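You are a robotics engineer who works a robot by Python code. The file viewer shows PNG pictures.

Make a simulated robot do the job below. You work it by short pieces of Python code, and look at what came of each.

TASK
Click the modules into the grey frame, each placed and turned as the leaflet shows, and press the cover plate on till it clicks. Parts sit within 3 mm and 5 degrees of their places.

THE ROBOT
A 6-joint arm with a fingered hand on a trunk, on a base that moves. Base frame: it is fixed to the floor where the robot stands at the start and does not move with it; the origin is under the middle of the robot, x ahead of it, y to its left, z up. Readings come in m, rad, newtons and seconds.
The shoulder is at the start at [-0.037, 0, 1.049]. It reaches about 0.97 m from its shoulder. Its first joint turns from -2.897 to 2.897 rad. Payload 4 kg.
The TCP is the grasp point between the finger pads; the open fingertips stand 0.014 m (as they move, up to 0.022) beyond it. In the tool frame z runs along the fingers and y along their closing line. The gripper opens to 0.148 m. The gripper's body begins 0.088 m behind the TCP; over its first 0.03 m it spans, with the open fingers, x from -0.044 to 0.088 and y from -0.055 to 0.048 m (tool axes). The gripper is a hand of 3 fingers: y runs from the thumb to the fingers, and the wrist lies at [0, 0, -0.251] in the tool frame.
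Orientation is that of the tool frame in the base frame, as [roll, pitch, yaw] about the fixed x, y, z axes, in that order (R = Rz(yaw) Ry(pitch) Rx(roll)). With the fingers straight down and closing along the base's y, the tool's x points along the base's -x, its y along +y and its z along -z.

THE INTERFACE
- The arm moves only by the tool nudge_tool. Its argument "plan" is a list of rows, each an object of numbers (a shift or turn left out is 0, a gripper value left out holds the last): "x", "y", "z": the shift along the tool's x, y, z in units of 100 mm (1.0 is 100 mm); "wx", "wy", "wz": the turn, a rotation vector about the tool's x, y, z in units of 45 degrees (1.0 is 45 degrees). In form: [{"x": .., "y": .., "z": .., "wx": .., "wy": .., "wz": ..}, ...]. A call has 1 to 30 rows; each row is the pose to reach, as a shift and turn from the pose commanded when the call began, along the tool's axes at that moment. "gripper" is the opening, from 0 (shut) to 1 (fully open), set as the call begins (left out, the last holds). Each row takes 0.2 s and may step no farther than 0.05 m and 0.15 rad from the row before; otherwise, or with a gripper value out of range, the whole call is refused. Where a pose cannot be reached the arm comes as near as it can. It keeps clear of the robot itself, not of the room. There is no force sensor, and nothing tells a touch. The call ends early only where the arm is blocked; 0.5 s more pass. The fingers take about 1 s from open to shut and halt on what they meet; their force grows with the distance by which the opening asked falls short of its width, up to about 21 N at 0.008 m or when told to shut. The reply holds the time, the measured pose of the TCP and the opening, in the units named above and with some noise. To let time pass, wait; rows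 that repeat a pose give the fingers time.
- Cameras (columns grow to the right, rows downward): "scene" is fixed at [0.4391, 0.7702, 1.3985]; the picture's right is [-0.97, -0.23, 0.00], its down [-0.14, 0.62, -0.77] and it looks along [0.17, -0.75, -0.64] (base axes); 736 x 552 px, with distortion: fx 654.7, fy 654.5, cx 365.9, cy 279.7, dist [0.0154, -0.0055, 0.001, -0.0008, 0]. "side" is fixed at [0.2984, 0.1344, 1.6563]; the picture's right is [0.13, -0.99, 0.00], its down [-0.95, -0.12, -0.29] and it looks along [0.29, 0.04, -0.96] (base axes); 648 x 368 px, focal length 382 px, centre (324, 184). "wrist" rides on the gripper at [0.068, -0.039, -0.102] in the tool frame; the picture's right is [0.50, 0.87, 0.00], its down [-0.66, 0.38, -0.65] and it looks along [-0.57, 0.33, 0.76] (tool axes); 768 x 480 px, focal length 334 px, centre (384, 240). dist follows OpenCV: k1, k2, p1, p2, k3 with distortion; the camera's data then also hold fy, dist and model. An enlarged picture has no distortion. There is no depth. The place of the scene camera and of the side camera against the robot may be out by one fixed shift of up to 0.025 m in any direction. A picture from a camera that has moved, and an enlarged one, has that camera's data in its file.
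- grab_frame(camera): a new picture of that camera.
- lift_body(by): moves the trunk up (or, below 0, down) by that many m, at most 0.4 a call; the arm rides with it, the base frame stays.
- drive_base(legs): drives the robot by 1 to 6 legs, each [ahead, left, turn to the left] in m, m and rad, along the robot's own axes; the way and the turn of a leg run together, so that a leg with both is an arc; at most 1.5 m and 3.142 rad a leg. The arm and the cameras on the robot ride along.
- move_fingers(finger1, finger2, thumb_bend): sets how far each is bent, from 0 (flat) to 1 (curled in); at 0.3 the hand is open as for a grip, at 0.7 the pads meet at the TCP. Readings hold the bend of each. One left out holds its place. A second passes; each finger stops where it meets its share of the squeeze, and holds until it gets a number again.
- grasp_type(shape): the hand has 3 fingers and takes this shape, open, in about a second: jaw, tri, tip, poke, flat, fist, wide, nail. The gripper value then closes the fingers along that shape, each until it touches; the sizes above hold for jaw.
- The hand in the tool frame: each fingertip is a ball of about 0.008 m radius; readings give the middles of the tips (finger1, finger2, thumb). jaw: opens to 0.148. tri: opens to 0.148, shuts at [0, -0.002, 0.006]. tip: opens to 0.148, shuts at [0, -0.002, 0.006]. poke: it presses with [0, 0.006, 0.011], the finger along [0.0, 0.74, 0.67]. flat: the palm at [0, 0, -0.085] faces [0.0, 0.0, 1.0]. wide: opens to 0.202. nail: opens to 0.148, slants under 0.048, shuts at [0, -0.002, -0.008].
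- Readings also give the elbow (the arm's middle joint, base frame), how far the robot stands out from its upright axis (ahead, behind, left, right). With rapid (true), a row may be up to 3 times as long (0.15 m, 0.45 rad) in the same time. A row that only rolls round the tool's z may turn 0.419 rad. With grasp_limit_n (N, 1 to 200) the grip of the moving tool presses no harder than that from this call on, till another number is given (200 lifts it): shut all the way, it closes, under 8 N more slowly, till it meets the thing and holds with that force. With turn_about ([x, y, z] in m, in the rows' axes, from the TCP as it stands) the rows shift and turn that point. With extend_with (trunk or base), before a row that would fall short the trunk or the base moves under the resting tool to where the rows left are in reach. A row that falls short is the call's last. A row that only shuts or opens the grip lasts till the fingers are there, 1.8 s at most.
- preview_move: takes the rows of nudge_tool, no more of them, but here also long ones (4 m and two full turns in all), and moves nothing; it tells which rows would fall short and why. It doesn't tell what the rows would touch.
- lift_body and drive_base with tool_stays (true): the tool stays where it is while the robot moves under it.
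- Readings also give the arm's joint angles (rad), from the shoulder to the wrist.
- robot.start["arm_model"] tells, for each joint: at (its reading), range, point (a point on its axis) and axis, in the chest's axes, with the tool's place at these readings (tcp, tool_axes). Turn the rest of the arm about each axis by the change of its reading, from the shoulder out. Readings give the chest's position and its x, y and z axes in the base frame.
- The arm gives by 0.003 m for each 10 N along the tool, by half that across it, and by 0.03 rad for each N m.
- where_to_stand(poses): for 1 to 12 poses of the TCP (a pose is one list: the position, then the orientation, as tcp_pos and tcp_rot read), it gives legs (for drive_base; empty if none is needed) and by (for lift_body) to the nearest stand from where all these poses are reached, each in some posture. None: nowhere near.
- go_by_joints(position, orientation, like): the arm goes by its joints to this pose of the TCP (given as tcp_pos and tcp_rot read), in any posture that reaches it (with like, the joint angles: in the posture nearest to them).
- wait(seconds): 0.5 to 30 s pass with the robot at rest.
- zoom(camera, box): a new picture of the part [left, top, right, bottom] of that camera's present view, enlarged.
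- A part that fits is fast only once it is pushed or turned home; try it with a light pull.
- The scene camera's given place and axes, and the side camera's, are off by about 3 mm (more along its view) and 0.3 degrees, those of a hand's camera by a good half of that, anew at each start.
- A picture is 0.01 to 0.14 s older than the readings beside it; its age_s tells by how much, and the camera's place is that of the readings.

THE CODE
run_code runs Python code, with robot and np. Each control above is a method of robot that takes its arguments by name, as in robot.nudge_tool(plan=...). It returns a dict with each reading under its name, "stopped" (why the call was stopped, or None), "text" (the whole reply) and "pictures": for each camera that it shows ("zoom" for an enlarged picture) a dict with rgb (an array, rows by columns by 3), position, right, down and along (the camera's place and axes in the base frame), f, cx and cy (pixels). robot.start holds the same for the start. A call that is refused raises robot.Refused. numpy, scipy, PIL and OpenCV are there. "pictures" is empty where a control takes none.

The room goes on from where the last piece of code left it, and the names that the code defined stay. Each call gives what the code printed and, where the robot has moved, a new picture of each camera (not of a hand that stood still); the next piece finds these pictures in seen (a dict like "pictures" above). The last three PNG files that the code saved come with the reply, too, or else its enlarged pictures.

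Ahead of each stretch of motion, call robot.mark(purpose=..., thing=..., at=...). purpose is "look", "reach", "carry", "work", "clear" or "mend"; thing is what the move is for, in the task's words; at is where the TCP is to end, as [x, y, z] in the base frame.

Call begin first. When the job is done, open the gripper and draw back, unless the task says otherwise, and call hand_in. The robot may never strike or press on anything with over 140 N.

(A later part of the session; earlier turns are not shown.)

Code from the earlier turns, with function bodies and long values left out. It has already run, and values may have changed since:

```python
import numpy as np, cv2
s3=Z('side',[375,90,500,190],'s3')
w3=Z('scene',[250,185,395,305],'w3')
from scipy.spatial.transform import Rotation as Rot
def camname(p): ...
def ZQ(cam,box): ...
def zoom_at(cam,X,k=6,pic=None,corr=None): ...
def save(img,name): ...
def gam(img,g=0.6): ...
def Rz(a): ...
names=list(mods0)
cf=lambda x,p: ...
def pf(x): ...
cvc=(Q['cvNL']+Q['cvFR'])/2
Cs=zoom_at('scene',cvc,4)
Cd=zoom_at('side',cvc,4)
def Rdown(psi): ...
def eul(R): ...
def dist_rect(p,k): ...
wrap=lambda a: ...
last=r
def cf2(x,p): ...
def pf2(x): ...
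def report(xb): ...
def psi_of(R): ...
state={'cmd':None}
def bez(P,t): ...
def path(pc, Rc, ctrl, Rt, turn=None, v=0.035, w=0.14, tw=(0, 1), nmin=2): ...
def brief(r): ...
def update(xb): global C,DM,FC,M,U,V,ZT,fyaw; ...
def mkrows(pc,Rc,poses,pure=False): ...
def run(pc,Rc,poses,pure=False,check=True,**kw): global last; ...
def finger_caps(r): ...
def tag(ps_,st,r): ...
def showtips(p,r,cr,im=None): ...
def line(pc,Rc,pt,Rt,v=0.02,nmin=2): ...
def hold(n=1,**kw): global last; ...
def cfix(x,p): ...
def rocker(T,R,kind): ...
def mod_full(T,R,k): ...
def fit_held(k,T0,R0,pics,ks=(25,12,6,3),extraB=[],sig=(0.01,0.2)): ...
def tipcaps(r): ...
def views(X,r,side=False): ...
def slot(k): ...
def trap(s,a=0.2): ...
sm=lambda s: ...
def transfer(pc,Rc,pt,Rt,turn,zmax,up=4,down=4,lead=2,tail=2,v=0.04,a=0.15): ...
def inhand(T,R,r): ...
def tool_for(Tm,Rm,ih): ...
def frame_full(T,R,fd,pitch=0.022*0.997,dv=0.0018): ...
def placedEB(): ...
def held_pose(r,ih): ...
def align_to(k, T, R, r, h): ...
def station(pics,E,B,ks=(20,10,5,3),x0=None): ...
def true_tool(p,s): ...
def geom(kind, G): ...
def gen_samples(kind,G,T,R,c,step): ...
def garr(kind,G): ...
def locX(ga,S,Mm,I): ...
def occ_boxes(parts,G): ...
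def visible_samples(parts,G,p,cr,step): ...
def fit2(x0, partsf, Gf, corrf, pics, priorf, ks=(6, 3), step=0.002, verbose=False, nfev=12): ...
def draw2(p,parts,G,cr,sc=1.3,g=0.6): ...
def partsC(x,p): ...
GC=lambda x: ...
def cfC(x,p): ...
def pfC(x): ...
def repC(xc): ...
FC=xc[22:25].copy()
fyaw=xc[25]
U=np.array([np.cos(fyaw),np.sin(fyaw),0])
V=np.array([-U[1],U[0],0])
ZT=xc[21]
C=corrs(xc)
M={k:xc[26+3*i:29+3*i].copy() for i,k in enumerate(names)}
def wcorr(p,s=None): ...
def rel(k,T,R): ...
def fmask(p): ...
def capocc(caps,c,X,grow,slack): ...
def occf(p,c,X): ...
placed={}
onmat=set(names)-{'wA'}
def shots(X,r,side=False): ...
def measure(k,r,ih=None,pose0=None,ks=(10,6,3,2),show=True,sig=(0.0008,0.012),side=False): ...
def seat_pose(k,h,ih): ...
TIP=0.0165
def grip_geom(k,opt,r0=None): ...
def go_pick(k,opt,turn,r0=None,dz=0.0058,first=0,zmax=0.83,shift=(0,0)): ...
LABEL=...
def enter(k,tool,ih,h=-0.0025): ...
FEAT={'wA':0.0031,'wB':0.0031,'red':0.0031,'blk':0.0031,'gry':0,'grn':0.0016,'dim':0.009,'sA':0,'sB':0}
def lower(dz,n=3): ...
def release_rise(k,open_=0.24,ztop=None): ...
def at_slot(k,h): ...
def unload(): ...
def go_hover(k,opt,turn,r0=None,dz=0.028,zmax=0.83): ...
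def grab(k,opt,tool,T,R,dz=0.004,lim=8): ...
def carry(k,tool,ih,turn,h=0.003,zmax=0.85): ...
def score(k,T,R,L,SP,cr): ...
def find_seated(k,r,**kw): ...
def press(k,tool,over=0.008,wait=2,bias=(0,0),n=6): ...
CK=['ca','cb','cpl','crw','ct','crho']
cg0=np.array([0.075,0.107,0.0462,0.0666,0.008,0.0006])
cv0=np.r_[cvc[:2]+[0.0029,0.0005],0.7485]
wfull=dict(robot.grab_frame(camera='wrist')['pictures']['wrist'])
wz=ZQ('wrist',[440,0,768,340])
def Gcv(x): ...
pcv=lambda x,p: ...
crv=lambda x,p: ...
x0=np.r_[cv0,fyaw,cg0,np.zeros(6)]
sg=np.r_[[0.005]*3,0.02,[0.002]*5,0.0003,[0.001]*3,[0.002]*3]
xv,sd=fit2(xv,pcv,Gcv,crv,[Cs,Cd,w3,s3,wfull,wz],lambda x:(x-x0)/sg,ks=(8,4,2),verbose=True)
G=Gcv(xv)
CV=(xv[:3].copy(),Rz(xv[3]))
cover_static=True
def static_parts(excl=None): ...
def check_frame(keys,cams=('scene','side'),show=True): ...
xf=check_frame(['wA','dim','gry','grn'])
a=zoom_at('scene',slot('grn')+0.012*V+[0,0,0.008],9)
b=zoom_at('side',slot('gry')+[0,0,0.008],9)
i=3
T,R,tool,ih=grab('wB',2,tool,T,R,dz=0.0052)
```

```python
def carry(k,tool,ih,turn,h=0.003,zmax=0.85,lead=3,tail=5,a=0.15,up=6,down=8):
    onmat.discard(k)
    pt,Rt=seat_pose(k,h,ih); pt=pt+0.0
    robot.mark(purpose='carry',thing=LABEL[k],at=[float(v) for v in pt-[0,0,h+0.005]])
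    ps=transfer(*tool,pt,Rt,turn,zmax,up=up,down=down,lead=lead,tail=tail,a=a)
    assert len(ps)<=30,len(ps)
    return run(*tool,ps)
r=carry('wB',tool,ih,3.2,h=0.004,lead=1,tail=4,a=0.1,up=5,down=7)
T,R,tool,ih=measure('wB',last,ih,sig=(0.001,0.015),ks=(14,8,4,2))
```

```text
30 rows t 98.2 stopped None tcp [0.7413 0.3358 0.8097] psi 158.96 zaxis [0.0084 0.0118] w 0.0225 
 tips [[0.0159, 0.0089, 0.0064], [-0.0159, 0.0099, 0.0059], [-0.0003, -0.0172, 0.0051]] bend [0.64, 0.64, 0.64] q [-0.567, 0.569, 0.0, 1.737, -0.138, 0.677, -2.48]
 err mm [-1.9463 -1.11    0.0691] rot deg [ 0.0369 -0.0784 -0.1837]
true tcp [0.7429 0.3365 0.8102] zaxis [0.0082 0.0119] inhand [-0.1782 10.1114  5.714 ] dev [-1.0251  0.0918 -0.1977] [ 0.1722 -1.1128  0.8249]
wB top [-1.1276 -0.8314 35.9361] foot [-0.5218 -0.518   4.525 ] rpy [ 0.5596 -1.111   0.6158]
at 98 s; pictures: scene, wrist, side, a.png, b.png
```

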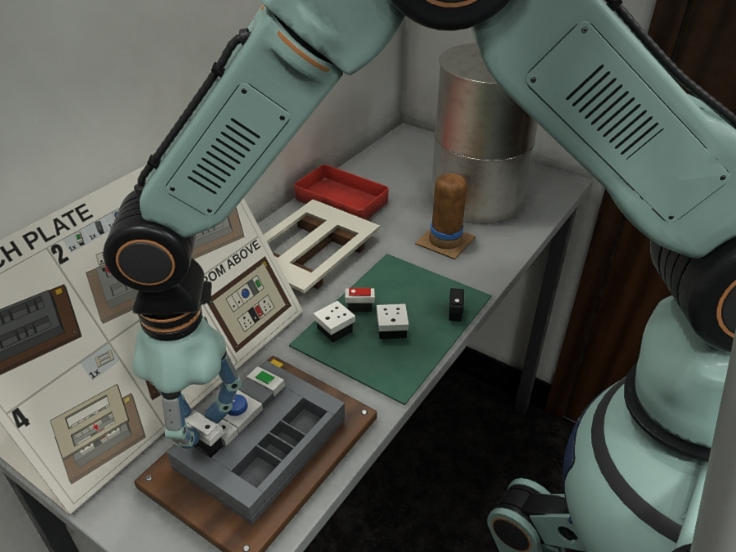

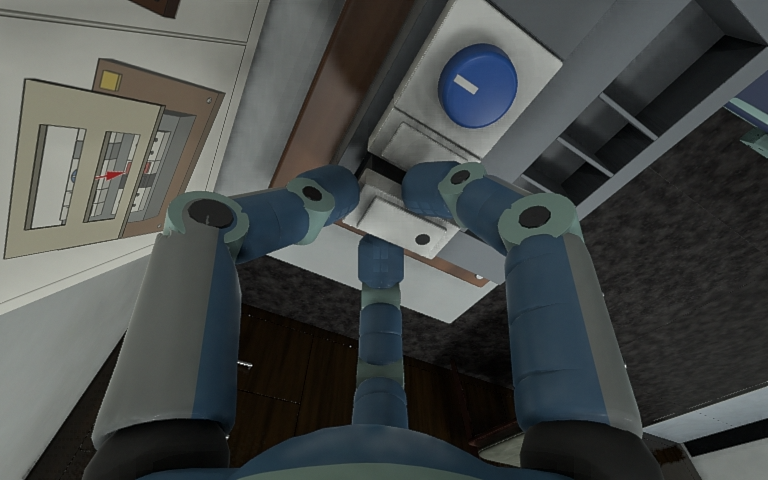

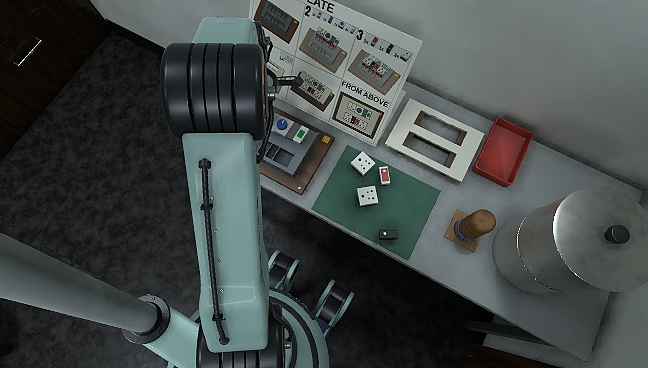

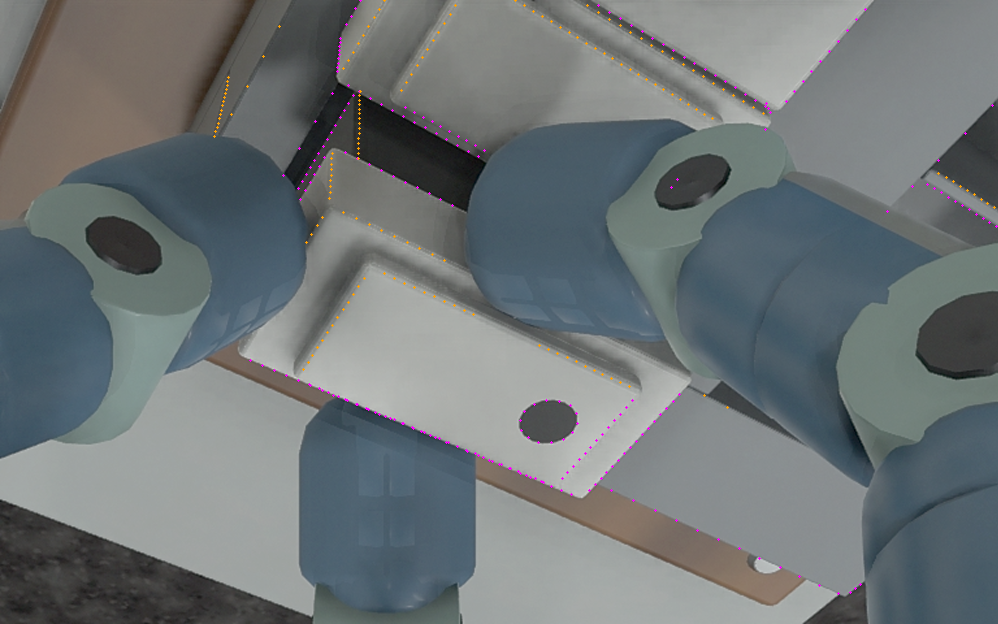

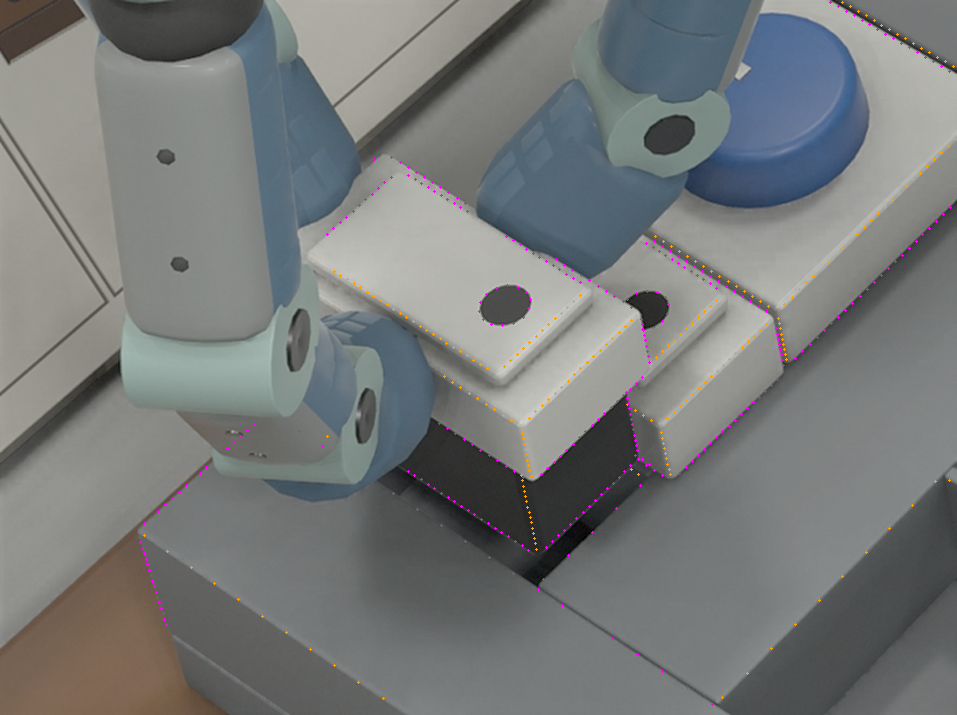

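```python
r=enter('wB',tool,ih,h=-0.004)
T,R,tool,ih2=measure('wB',last,ih,sig=(0.0004,0.008),ks=(8,4,2))
```

```text
4 rows t 99.3 stopped None tcp [0.7435 0.3369 0.8006] psi 158.51 zaxis [-0.0086  0.0098] w 0.0226 
 tips [[0.0159, 0.0089, 0.0064], [-0.0159, 0.0099, 0.0059], [-0.0003, -0.0172, 0.0051]] bend [0.64, 0.64, 0.64] q [-0.565, 0.597, 0.0, 1.716, -0.136, 0.688, -2.473]
 err mm [-0.7892  0.132  -0.8912] rot deg [ 0.0031 -0.2726  0.14  ]
true tcp [0.7442 0.3366 0.8008] zaxis [-0.0084  0.0082] inhand [-0.2274 10.1523  5.7156] dev [-0.0569  0.0538 -0.1199] [0.0983 0.2933 0.039 ]
wB top [-0.0799 -0.1318 26.6701] foot [-0.0254 -0.1935 -4.7482] rpy [-0.1128 -0.0991  0.1411]
at 99 s; pictures: scene, wrist, side, a.png, b.png
```

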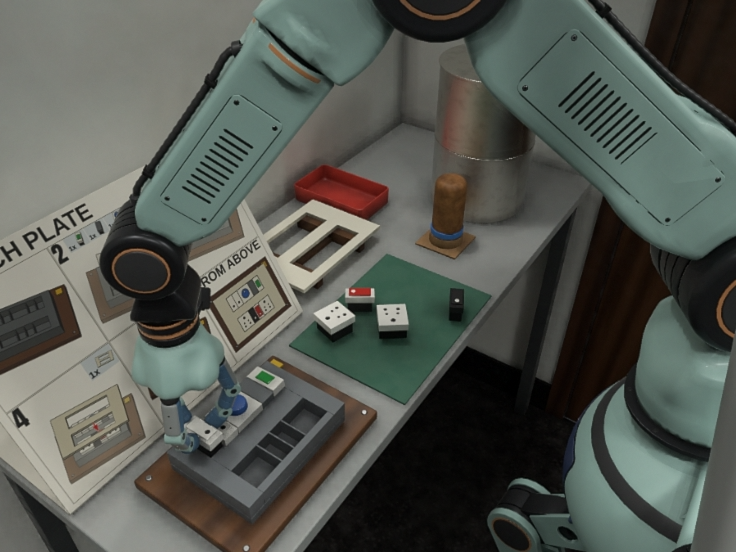

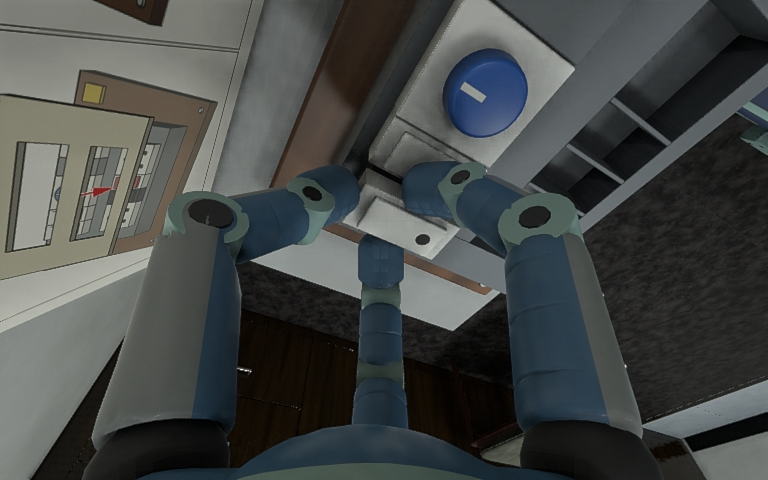

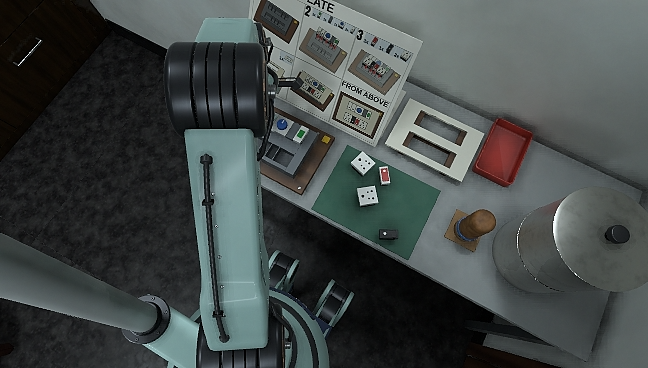

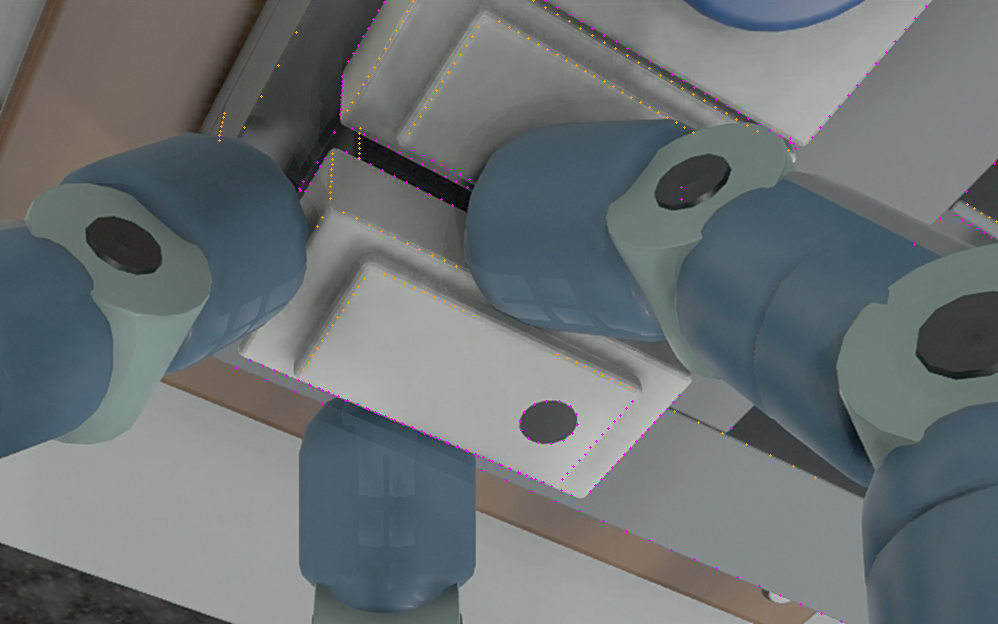

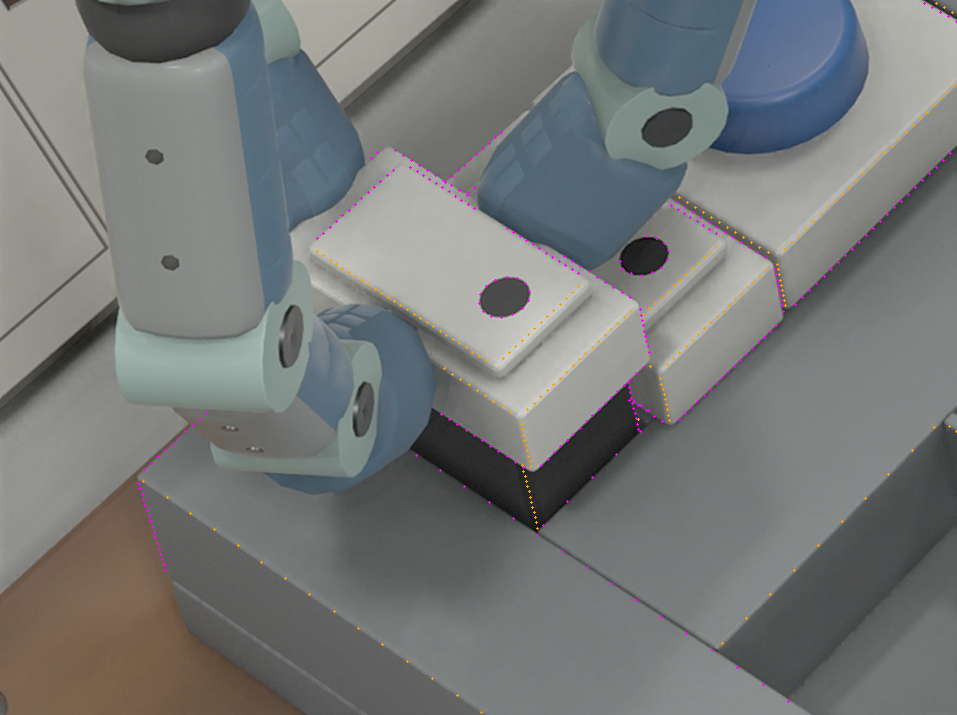

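```python
state['cmd']=tool
r=release_rise('wB',open_=0.22,ztop=FC[2]+0.0267+0.0031)
T,R,tool,_=find_seated('wB',last)
```

```text
5 rows t 101.4 stopped None tcp [0.7329 0.3415 0.8207] psi 158.44 zaxis [-0.0048 -0.0024] w 0.0314 
 tips [[0.0211, 0.0116, 0.0059], [-0.0198, 0.0124, 0.0057], [0.0001, -0.0247, 0.0058]] bend [0.61, 0.62, 0.61] q [-0.585, 0.546, 0.0, 1.745, -0.152, 0.71, -2.443]
 err mm [-1.9809  0.7828  0.8779] rot deg [-0.1376  0.2756 -0.0497]
best h 0.02579999999999999 [0.19 0.2  0.22 0.21 0.22 0.18 0.18 0.13 0.16 0.18 0.23 0.24 0.28 0.44 0.54 0.52 0.4  0.27 0.28 0.23 0.18]
true tcp [0.7355 0.3406 0.8203] zaxis [-0.0071  0.0007] inhand [ 0.3674  1.6185 25.4401] dev [-1.2373  0.1862  0.5764] [-0.6531 -2.0875  0.0856]
wB top [-1.2201 -0.2777 26.3764] foot [-0.0239 -0.1929 -5.0191] rpy [ 0.1515 -2.1821  0.0827]
at 101 s; pictures: scene, wrist, side, a.png, b.png
```

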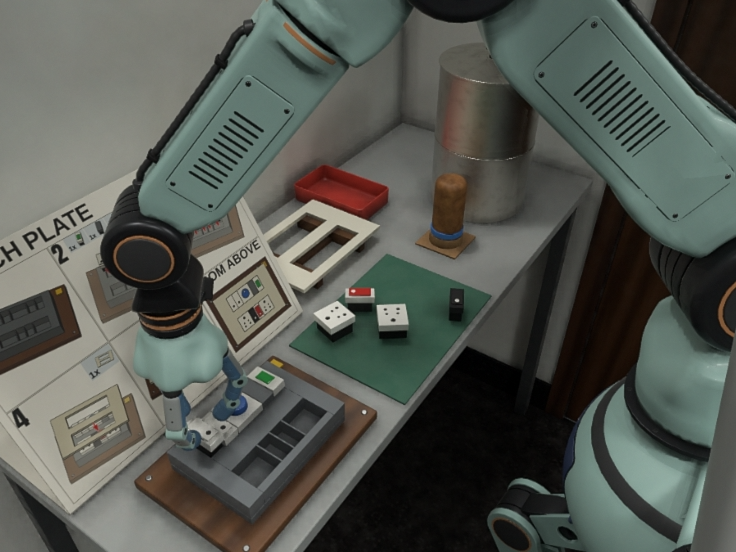

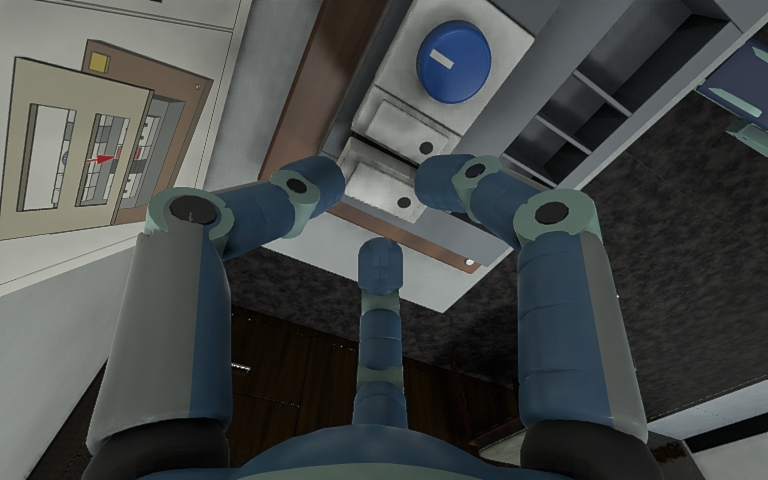

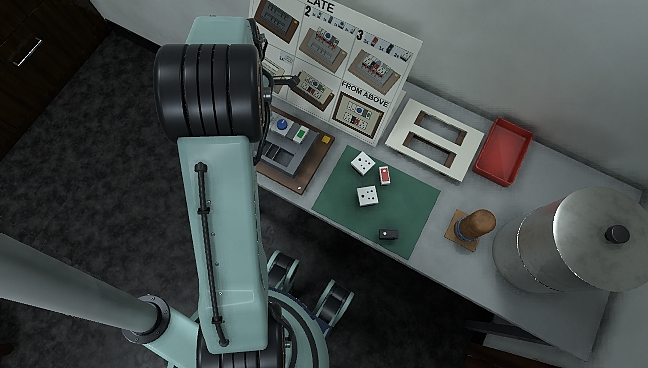

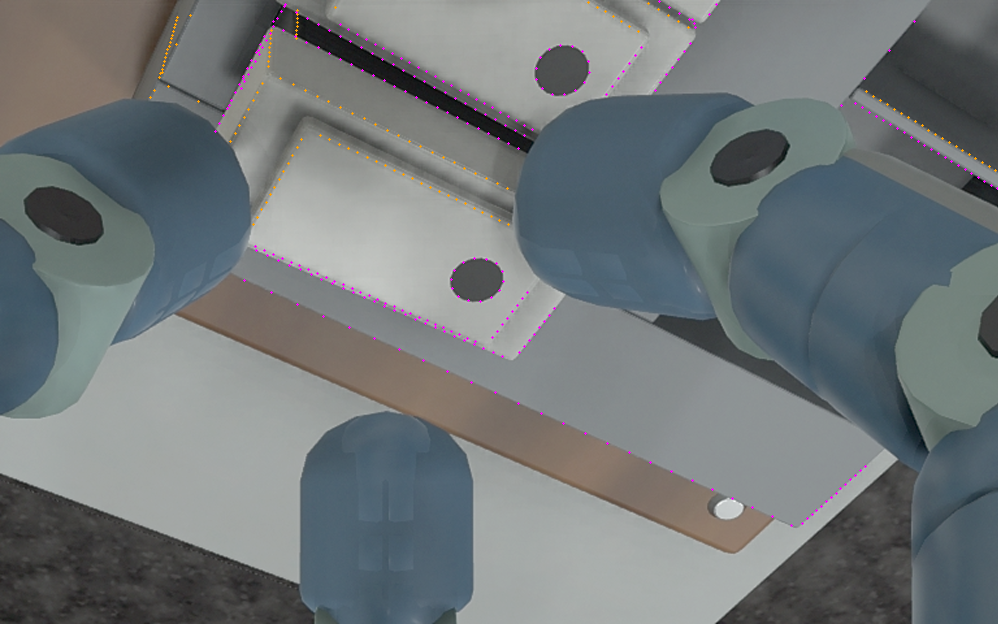

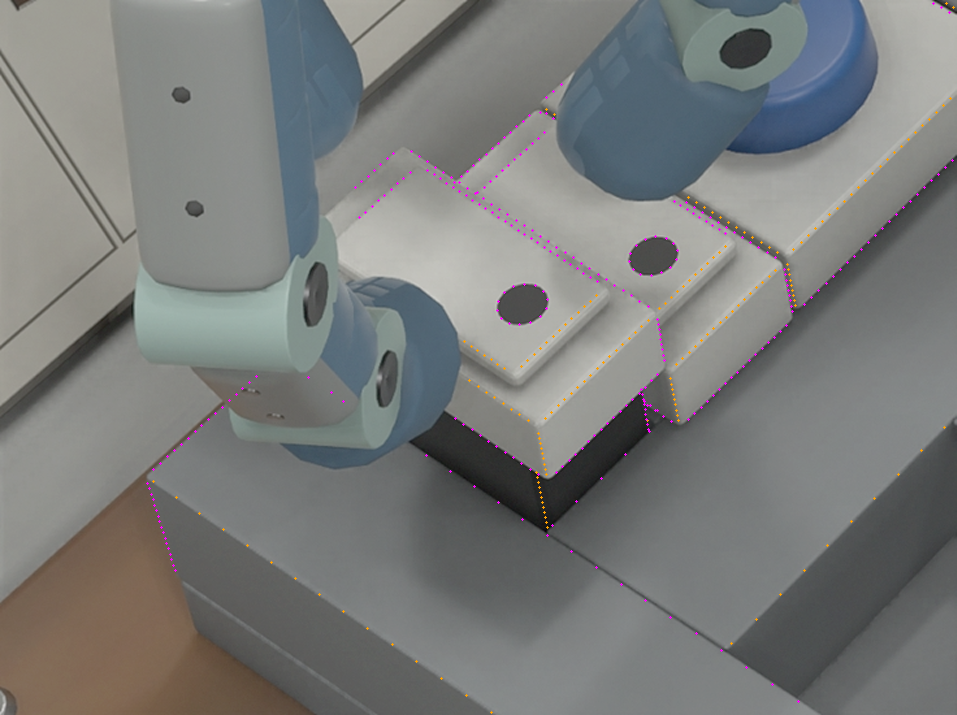

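```python
def press(k,tool,over=0.009,bias=(0,0),n=6,shut=True):
    if shut: hold(gripper=0.0,grasp_limit_n=200)
    pc,Rc=tool; zt=FC[2]+G['hh']+FEAT[k]+TIP-over; xy=(slot(k)+bias[0]*U+bias[1]*V)[:2]; Rt=Rdown(psi_of(Rc))
    zs=[pc[2]-0.003]; zs+=list(np.linspace(zs[-1],zt,n+1)[1:])
    r=run(pc,Rc,[(np.r_[xy,z],Rt) for z in zs])
    return measure(k,last,pose0=at_slot(k,G['hh']),sig=(0.001,0.015),ks=(10,6,3,2))
T,R,tool,_=press('wB',tool,bias=(0,0.0008))
```

```text
t 102.9 stopped None tcp [0.7327 0.3412 0.8209] psi 158.44 zaxis [-0.0059  0.0002] w 0.0 
 tips [[0.0062, 0.0044, 0.0057], [-0.0064, 0.0043, 0.0071], [0.0006, -0.0069, 0.006]] bend [0.7, 0.7, 0.7] q [-0.585, 0.546, 0.0, 1.747, -0.152, 0.71, -2.445]
7 rows t 104.7 stopped None tcp [0.7341 0.3414 0.7996] psi 158.44 zaxis [0.008  0.0022] w 0.0 
 tips [[0.0055, 0.003, 0.005], [-0.0046, 0.0028, 0.0062], [-0.0006, -0.0058, 0.0065]] bend [0.71, 0.71, 0.7] q [-0.581, 0.585, 0.0, 1.751, -0.161, 0.656, -2.436]
 err mm [-1.0726 -0.0621  8.7144] rot deg [ 0.1274 -0.4566  0.0703]
true tcp [0.7359 0.3416 0.7997] zaxis [0.0011 0.0022] inhand [ 1.2139  0.8674 19.1748] dev [-0.2001  0.1116  0.202 ] [-0.4281  0.0462  0.4294]
wB top [-0.227   0.0309 11.9655] foot [ -0.1642  -0.1967 -19.4521] rpy [-0.416  -0.1115  0.4298]
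at 105 s; pictures: scene, wrist, side, a.png, b.png
```

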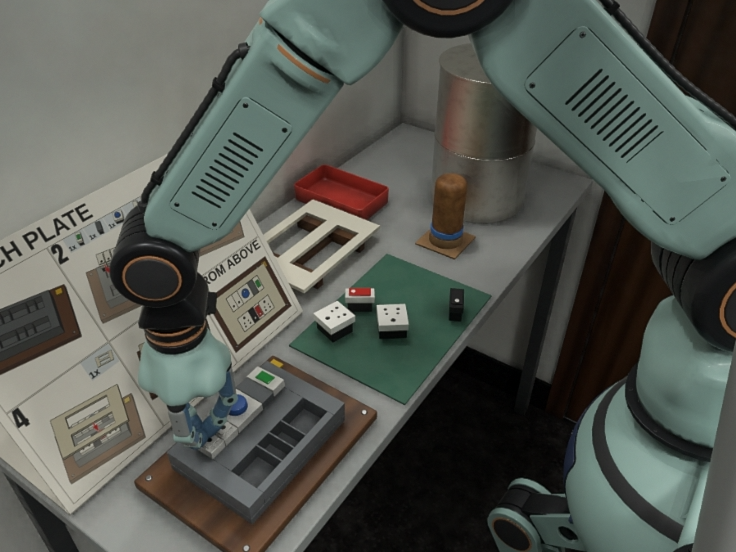

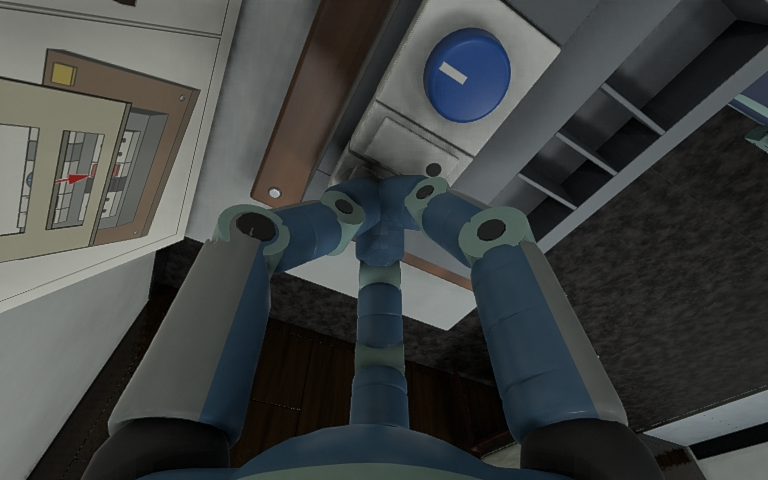

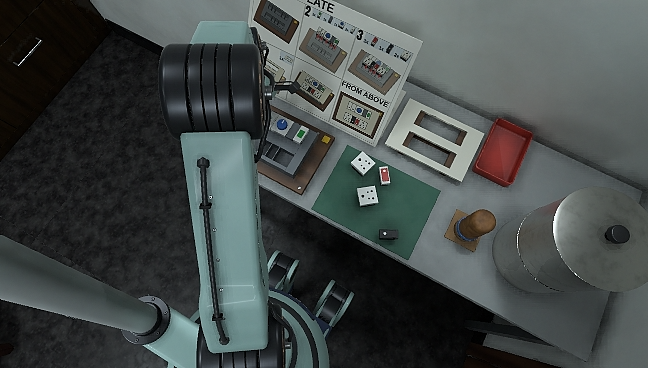

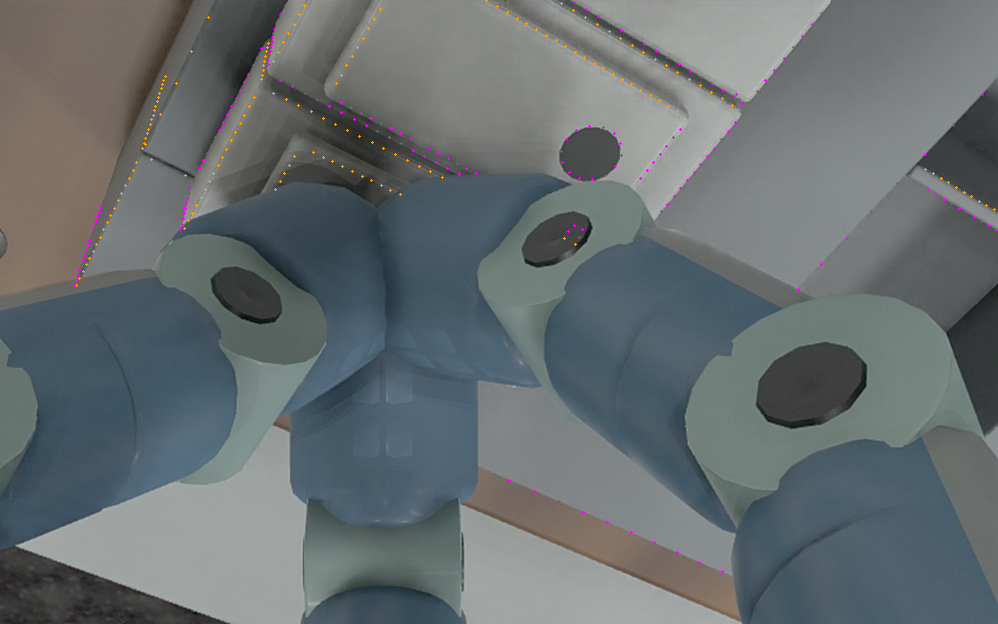

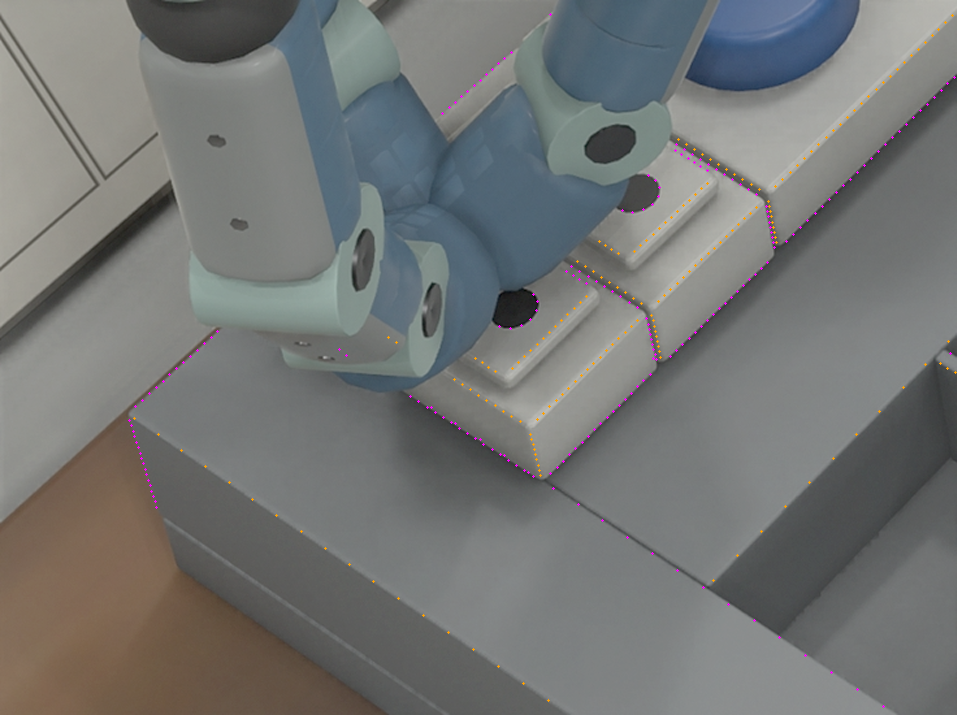

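```python
placed['wB']=at_slot('wB',G['hh'])
pc,Rc=state['cmd']
pt=slot('grn')+0.001*V+[0,0,G['hh']+0.0035+FEAT['grn']+TIP+0.005]
robot.mark(purpose='mend',thing='green lamp module',at=[float(v) for v in pt-[0,0,0.0085]])
ps=transfer(pc,Rc,pt,Rdown(fyaw+np.pi/2),-1.57,0.822,up=3,down=4,lead=2,tail=0)
r=run(pc,Rc,ps)
T,R,tool,_=measure('grn',last,pose0=placed['grn'],sig=(0.001,0.015),ks=(10,6,3,2),show=False)
T,R,tool,_=press('grn',tool,over=0.010,bias=(-0.0005,0.001),n=4,shut=False)
```

```text
15 rows t 108.0 stopped None tcp [0.6943 0.2396 0.8074] psi 68.65 zaxis [0.0067 0.0034] w 0.0 
 tips [[0.0055, 0.003, 0.005], [-0.0046, 0.0028, 0.0062], [-0.0006, -0.0058, 0.0065]] bend [0.71, 0.71, 0.7] q [-0.384, 0.459, 0.0, 1.95, -0.119, 0.56, -1.091]
 err mm [-0.9878 -0.0027  0.5144] rot deg [ 0.194  -0.3835  0.0365]
true tcp [0.6956 0.2404 0.807 ] zaxis [0.008  0.0047] inhand [-0.9929 -1.7214 25.0368] dev [-0.0826  0.0646 -0.277 ] [-0.0286  0.4274  0.11  ]
grn top [ 1.0981  0.7279 13.4585] foot [ -0.8679   0.0872 -17.8918] rpy [-1.1726  3.587  -0.064 ]
5 rows t 109.5 stopped None tcp [0.6926 0.2391 0.7979] psi 68.65 zaxis [-0.0026 -0.0039] w 0.0 
 tips [[0.0059, 0.0022, 0.0065], [-0.0044, 0.0019, 0.0055], [-0.0006, -0.0058, 0.0065]] bend [0.71, 0.71, 0.7] q [-0.384, 0.483, 0.0, 1.943, -0.131, 0.555, -1.08]
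 err mm [-2.0727 -0.3031  9.5144] rot deg [-0.224   0.1495  0.1555]
true tcp [0.6939 0.2398 0.7985] zaxis [ 0.0007 -0.0038] inhand [-1.6147 -0.7844 18.3323] dev [ 0.3951  0.1658 -0.0762] [ 0.218   1.1584 -0.2617]
grn top [ 0.3074  0.2984 11.6873] foot [ -0.3279   0.1796 -19.7245] rpy [-0.222   1.1576 -0.2639]
at 109 s; pictures: scene, wrist, side, a.png, b.png
```

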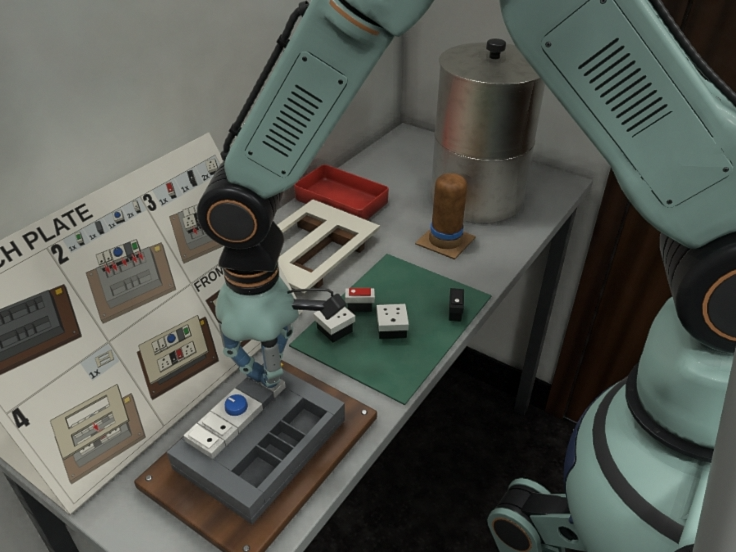

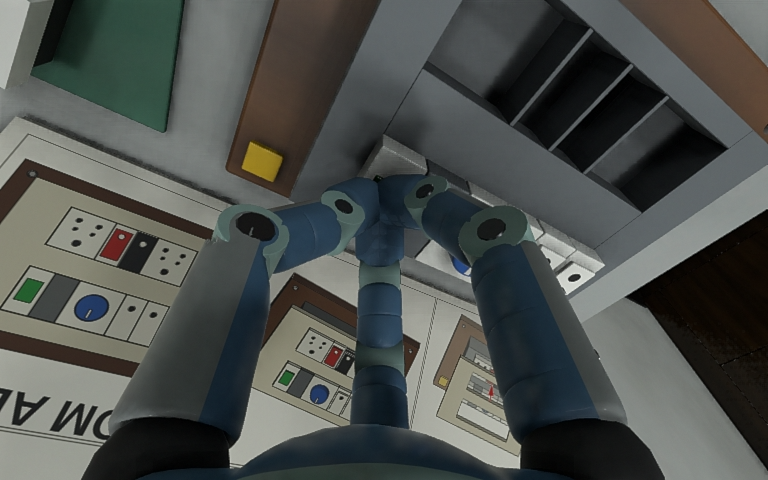

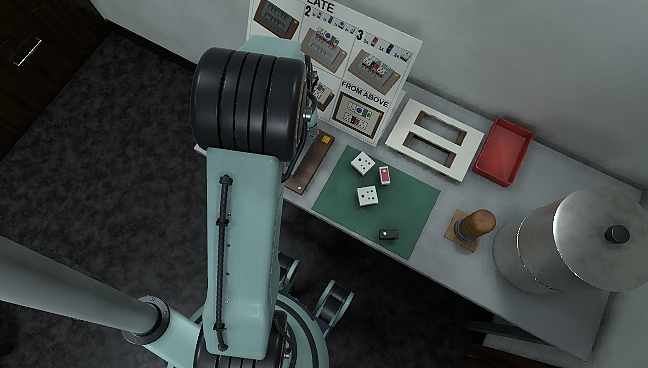

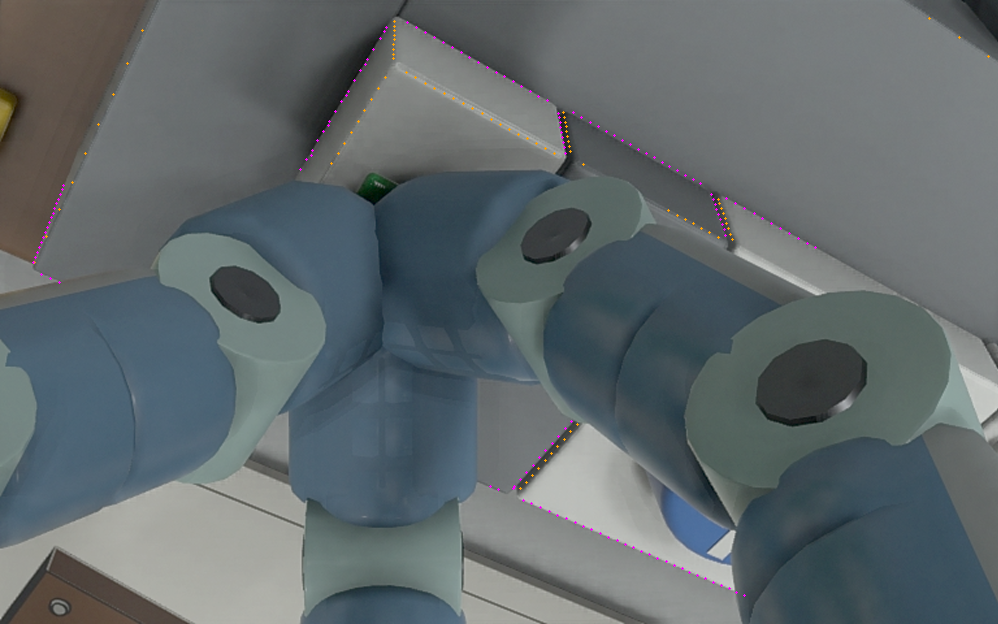

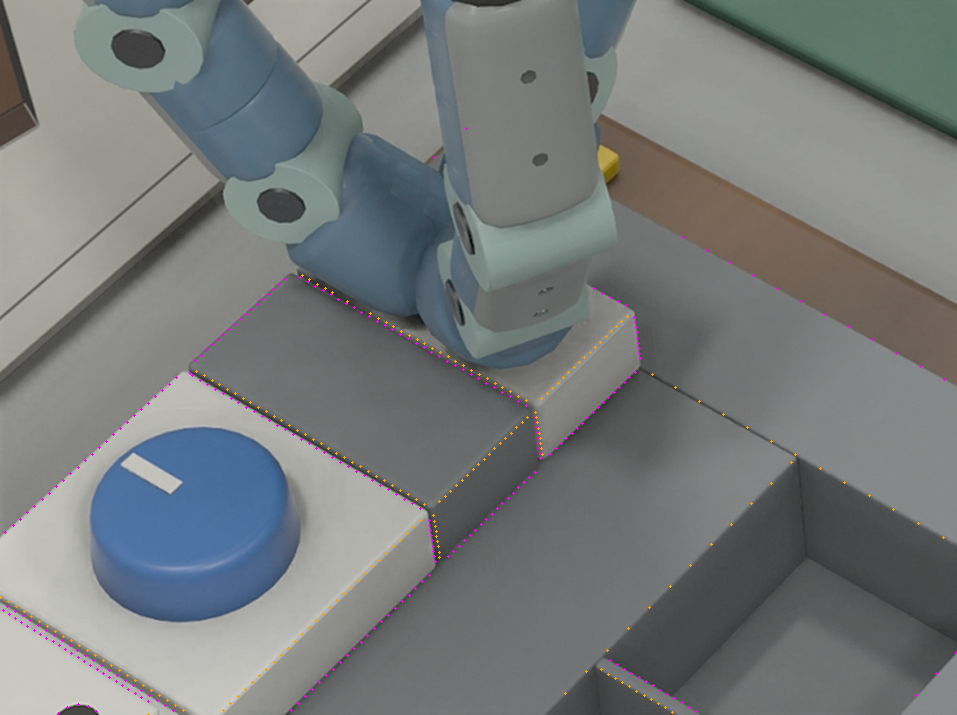

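```python
robot.mark(purpose='work',thing='green lamp module',at=[float(v) for v in slot('grn')-0.015*V+[0,0,0.018]])
pc,Rc=state['cmd']
r=run(pc,Rc,[(pc+[0,0,0.016],Rc)])
pc,Rc=state['cmd']; pg=slot('grn')-0.015*V+0.001*U+[0,0,0.0178]
ps=[(pc-0.004*V,Rc),(np.r_[pg[:2]+0.004*V[:2],pc[2]],Rc),(np.r_[pg[:2],pc[2]-0.001],Rc),(np.r_[pg[:2],0.799],Rc),(np.r_[pg[:2],0.791],Rc),(pg,Rc)]
r=run(pc,Rc,ps,gripper=0.40)
T,R,tool,_=measure('grn',last,pose0=at_slot('grn',G['hh']),sig=(0.001,0.015),ks=(10,6,3,2))
```

```text
1 rows t 110.2 stopped None tcp [0.6935 0.238  0.8044] psi 68.65 zaxis [-0.0056 -0.006 ] w 0.0 
 tips [[0.0059, 0.0035, 0.0064], [-0.0045, 0.0035, 0.0068], [0.0, -0.0072, 0.0052]] bend [0.7, 0.71, 0.7] q [-0.384, 0.469, 0.0, 1.939, -0.133, 0.576, -1.082]
 err mm [-1.1727 -1.4031  0.0144] rot deg [-0.3422  0.3189  0.156 ]
6 rows t 111.7 stopped None tcp [0.6885 0.2224 0.7865] psi 68.65 zaxis [-0.0056 -0.006 ] w 0.0596 
 tips [[0.0322, 0.0193, 0.0056], [-0.0325, 0.0182, 0.0061], [-0.0002, -0.0372, 0.0059]] bend [0.54, 0.54, 0.54] q [-0.349, 0.499, 0.0, 1.958, -0.133, 0.525, -1.112]
 err mm [-1.7356 -1.5576  0.1779] rot deg [-0.3422  0.3189  0.156 ]
true tcp [0.6903 0.2235 0.7866] zaxis [-0.008  -0.0046] inhand [ 0.8179 15.4489  6.0458] dev [ 0.3206 -0.0841  0.1315] [ 0.6355  0.1403 -0.1377]
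grn top [ 0.3291  0.0386 11.895 ] foot [  0.1308   0.3353 -19.5214] rpy [ 0.5402  0.363  -0.136 ]
at 112 s; pictures: scene, wrist, side, a.png, b.png
```

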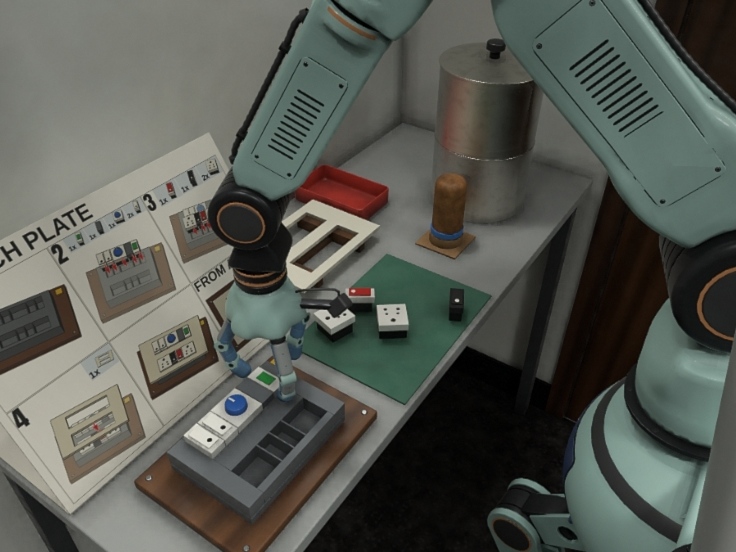

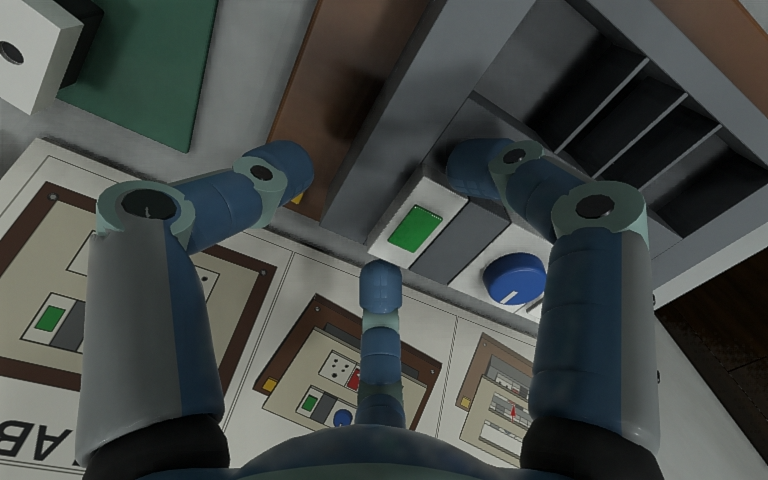

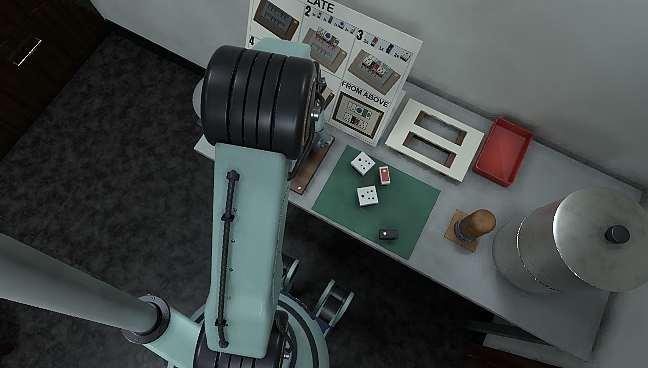

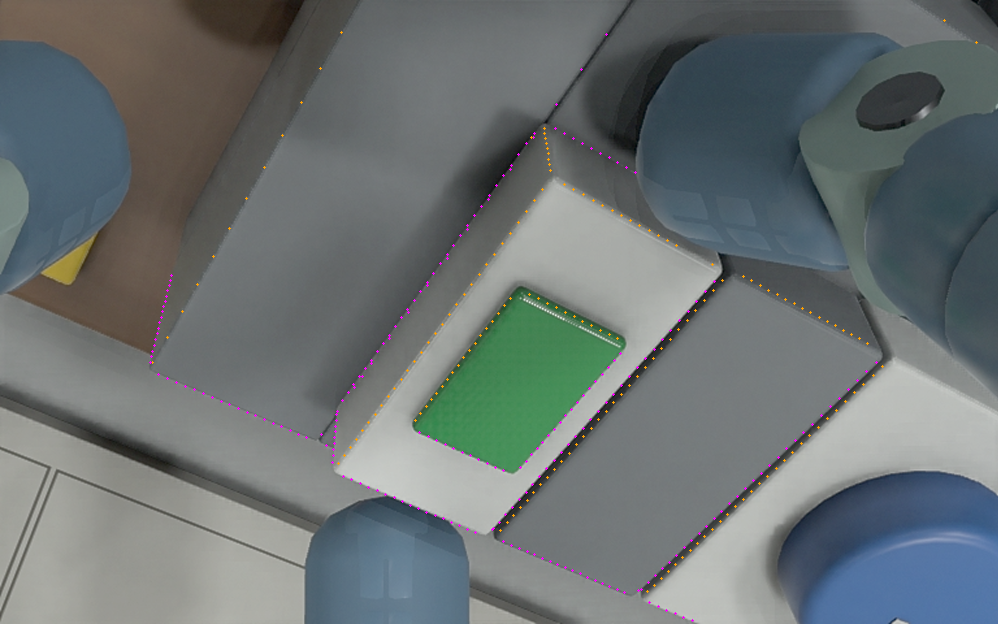

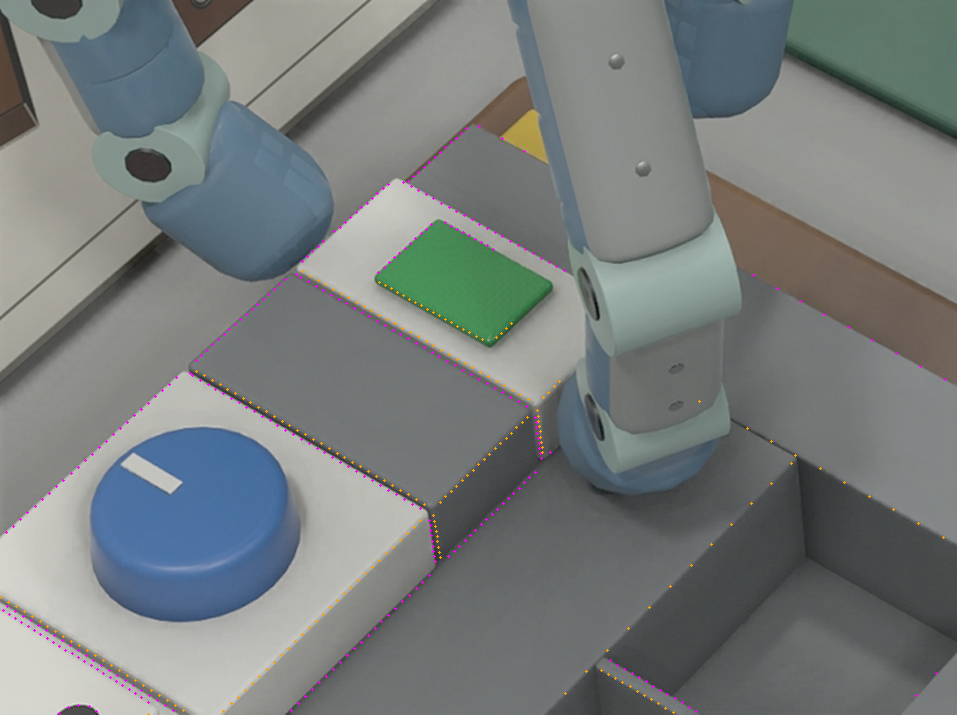

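```python
r=hold(gripper=0.24,grasp_limit_n=5)
pc,Rc=state['cmd']
r=run(pc,Rc,[(pc+[0,0,0.001],Rc),(pc+[0,0,0.002],Rc)])
T,R,tool,_=measure('grn',last,pose0=(T,R),sig=(0.002,0.02),ks=(12,6,3,2))
```

```text
t 116.9 stopped None tcp [0.69   0.2246 0.7865] psi 68.65 zaxis [-0.0052 -0.005 ] w 0.0464 
 tips [[0.029, 0.0164, 0.0058], [-0.0284, 0.0146, 0.0056], [0.0003, -0.026, 0.0049]] bend [0.57, 0.58, 0.59] q [-0.349, 0.499, 0.0, 1.957, -0.131, 0.525, -1.112]
2 rows t 117.6 stopped None tcp [0.6888 0.2233 0.7873] psi 68.77 zaxis [-0.0061 -0.0047] w 0.046 
 tips [[0.029, 0.0164, 0.0058], [-0.0284, 0.0146, 0.0056], [0.0003, -0.026, 0.0049]] bend [0.56, 0.57, 0.59] q [-0.349, 0.497, 0.0, 1.958, -0.131, 0.525, -1.112]
 err mm [-1.4356 -0.6576 -1.0221] rot deg [-0.2683  0.3511  0.2707]
true tcp [0.6905 0.2239 0.7872] zaxis [-0.0079 -0.0046] inhand [ 0.9037 14.6692  6.5871] dev [-0.1481 -0.3067  0.0996] [ 0.6204 -0.3728  0.0396]
grn top [ 0.3031 -0.301  11.9946] foot [  0.1707   0.3869 -19.416 ] rpy [ 1.2541  0.2435 -0.0926]
at 118 s; pictures: scene, wrist, side, a.png, b.png
```

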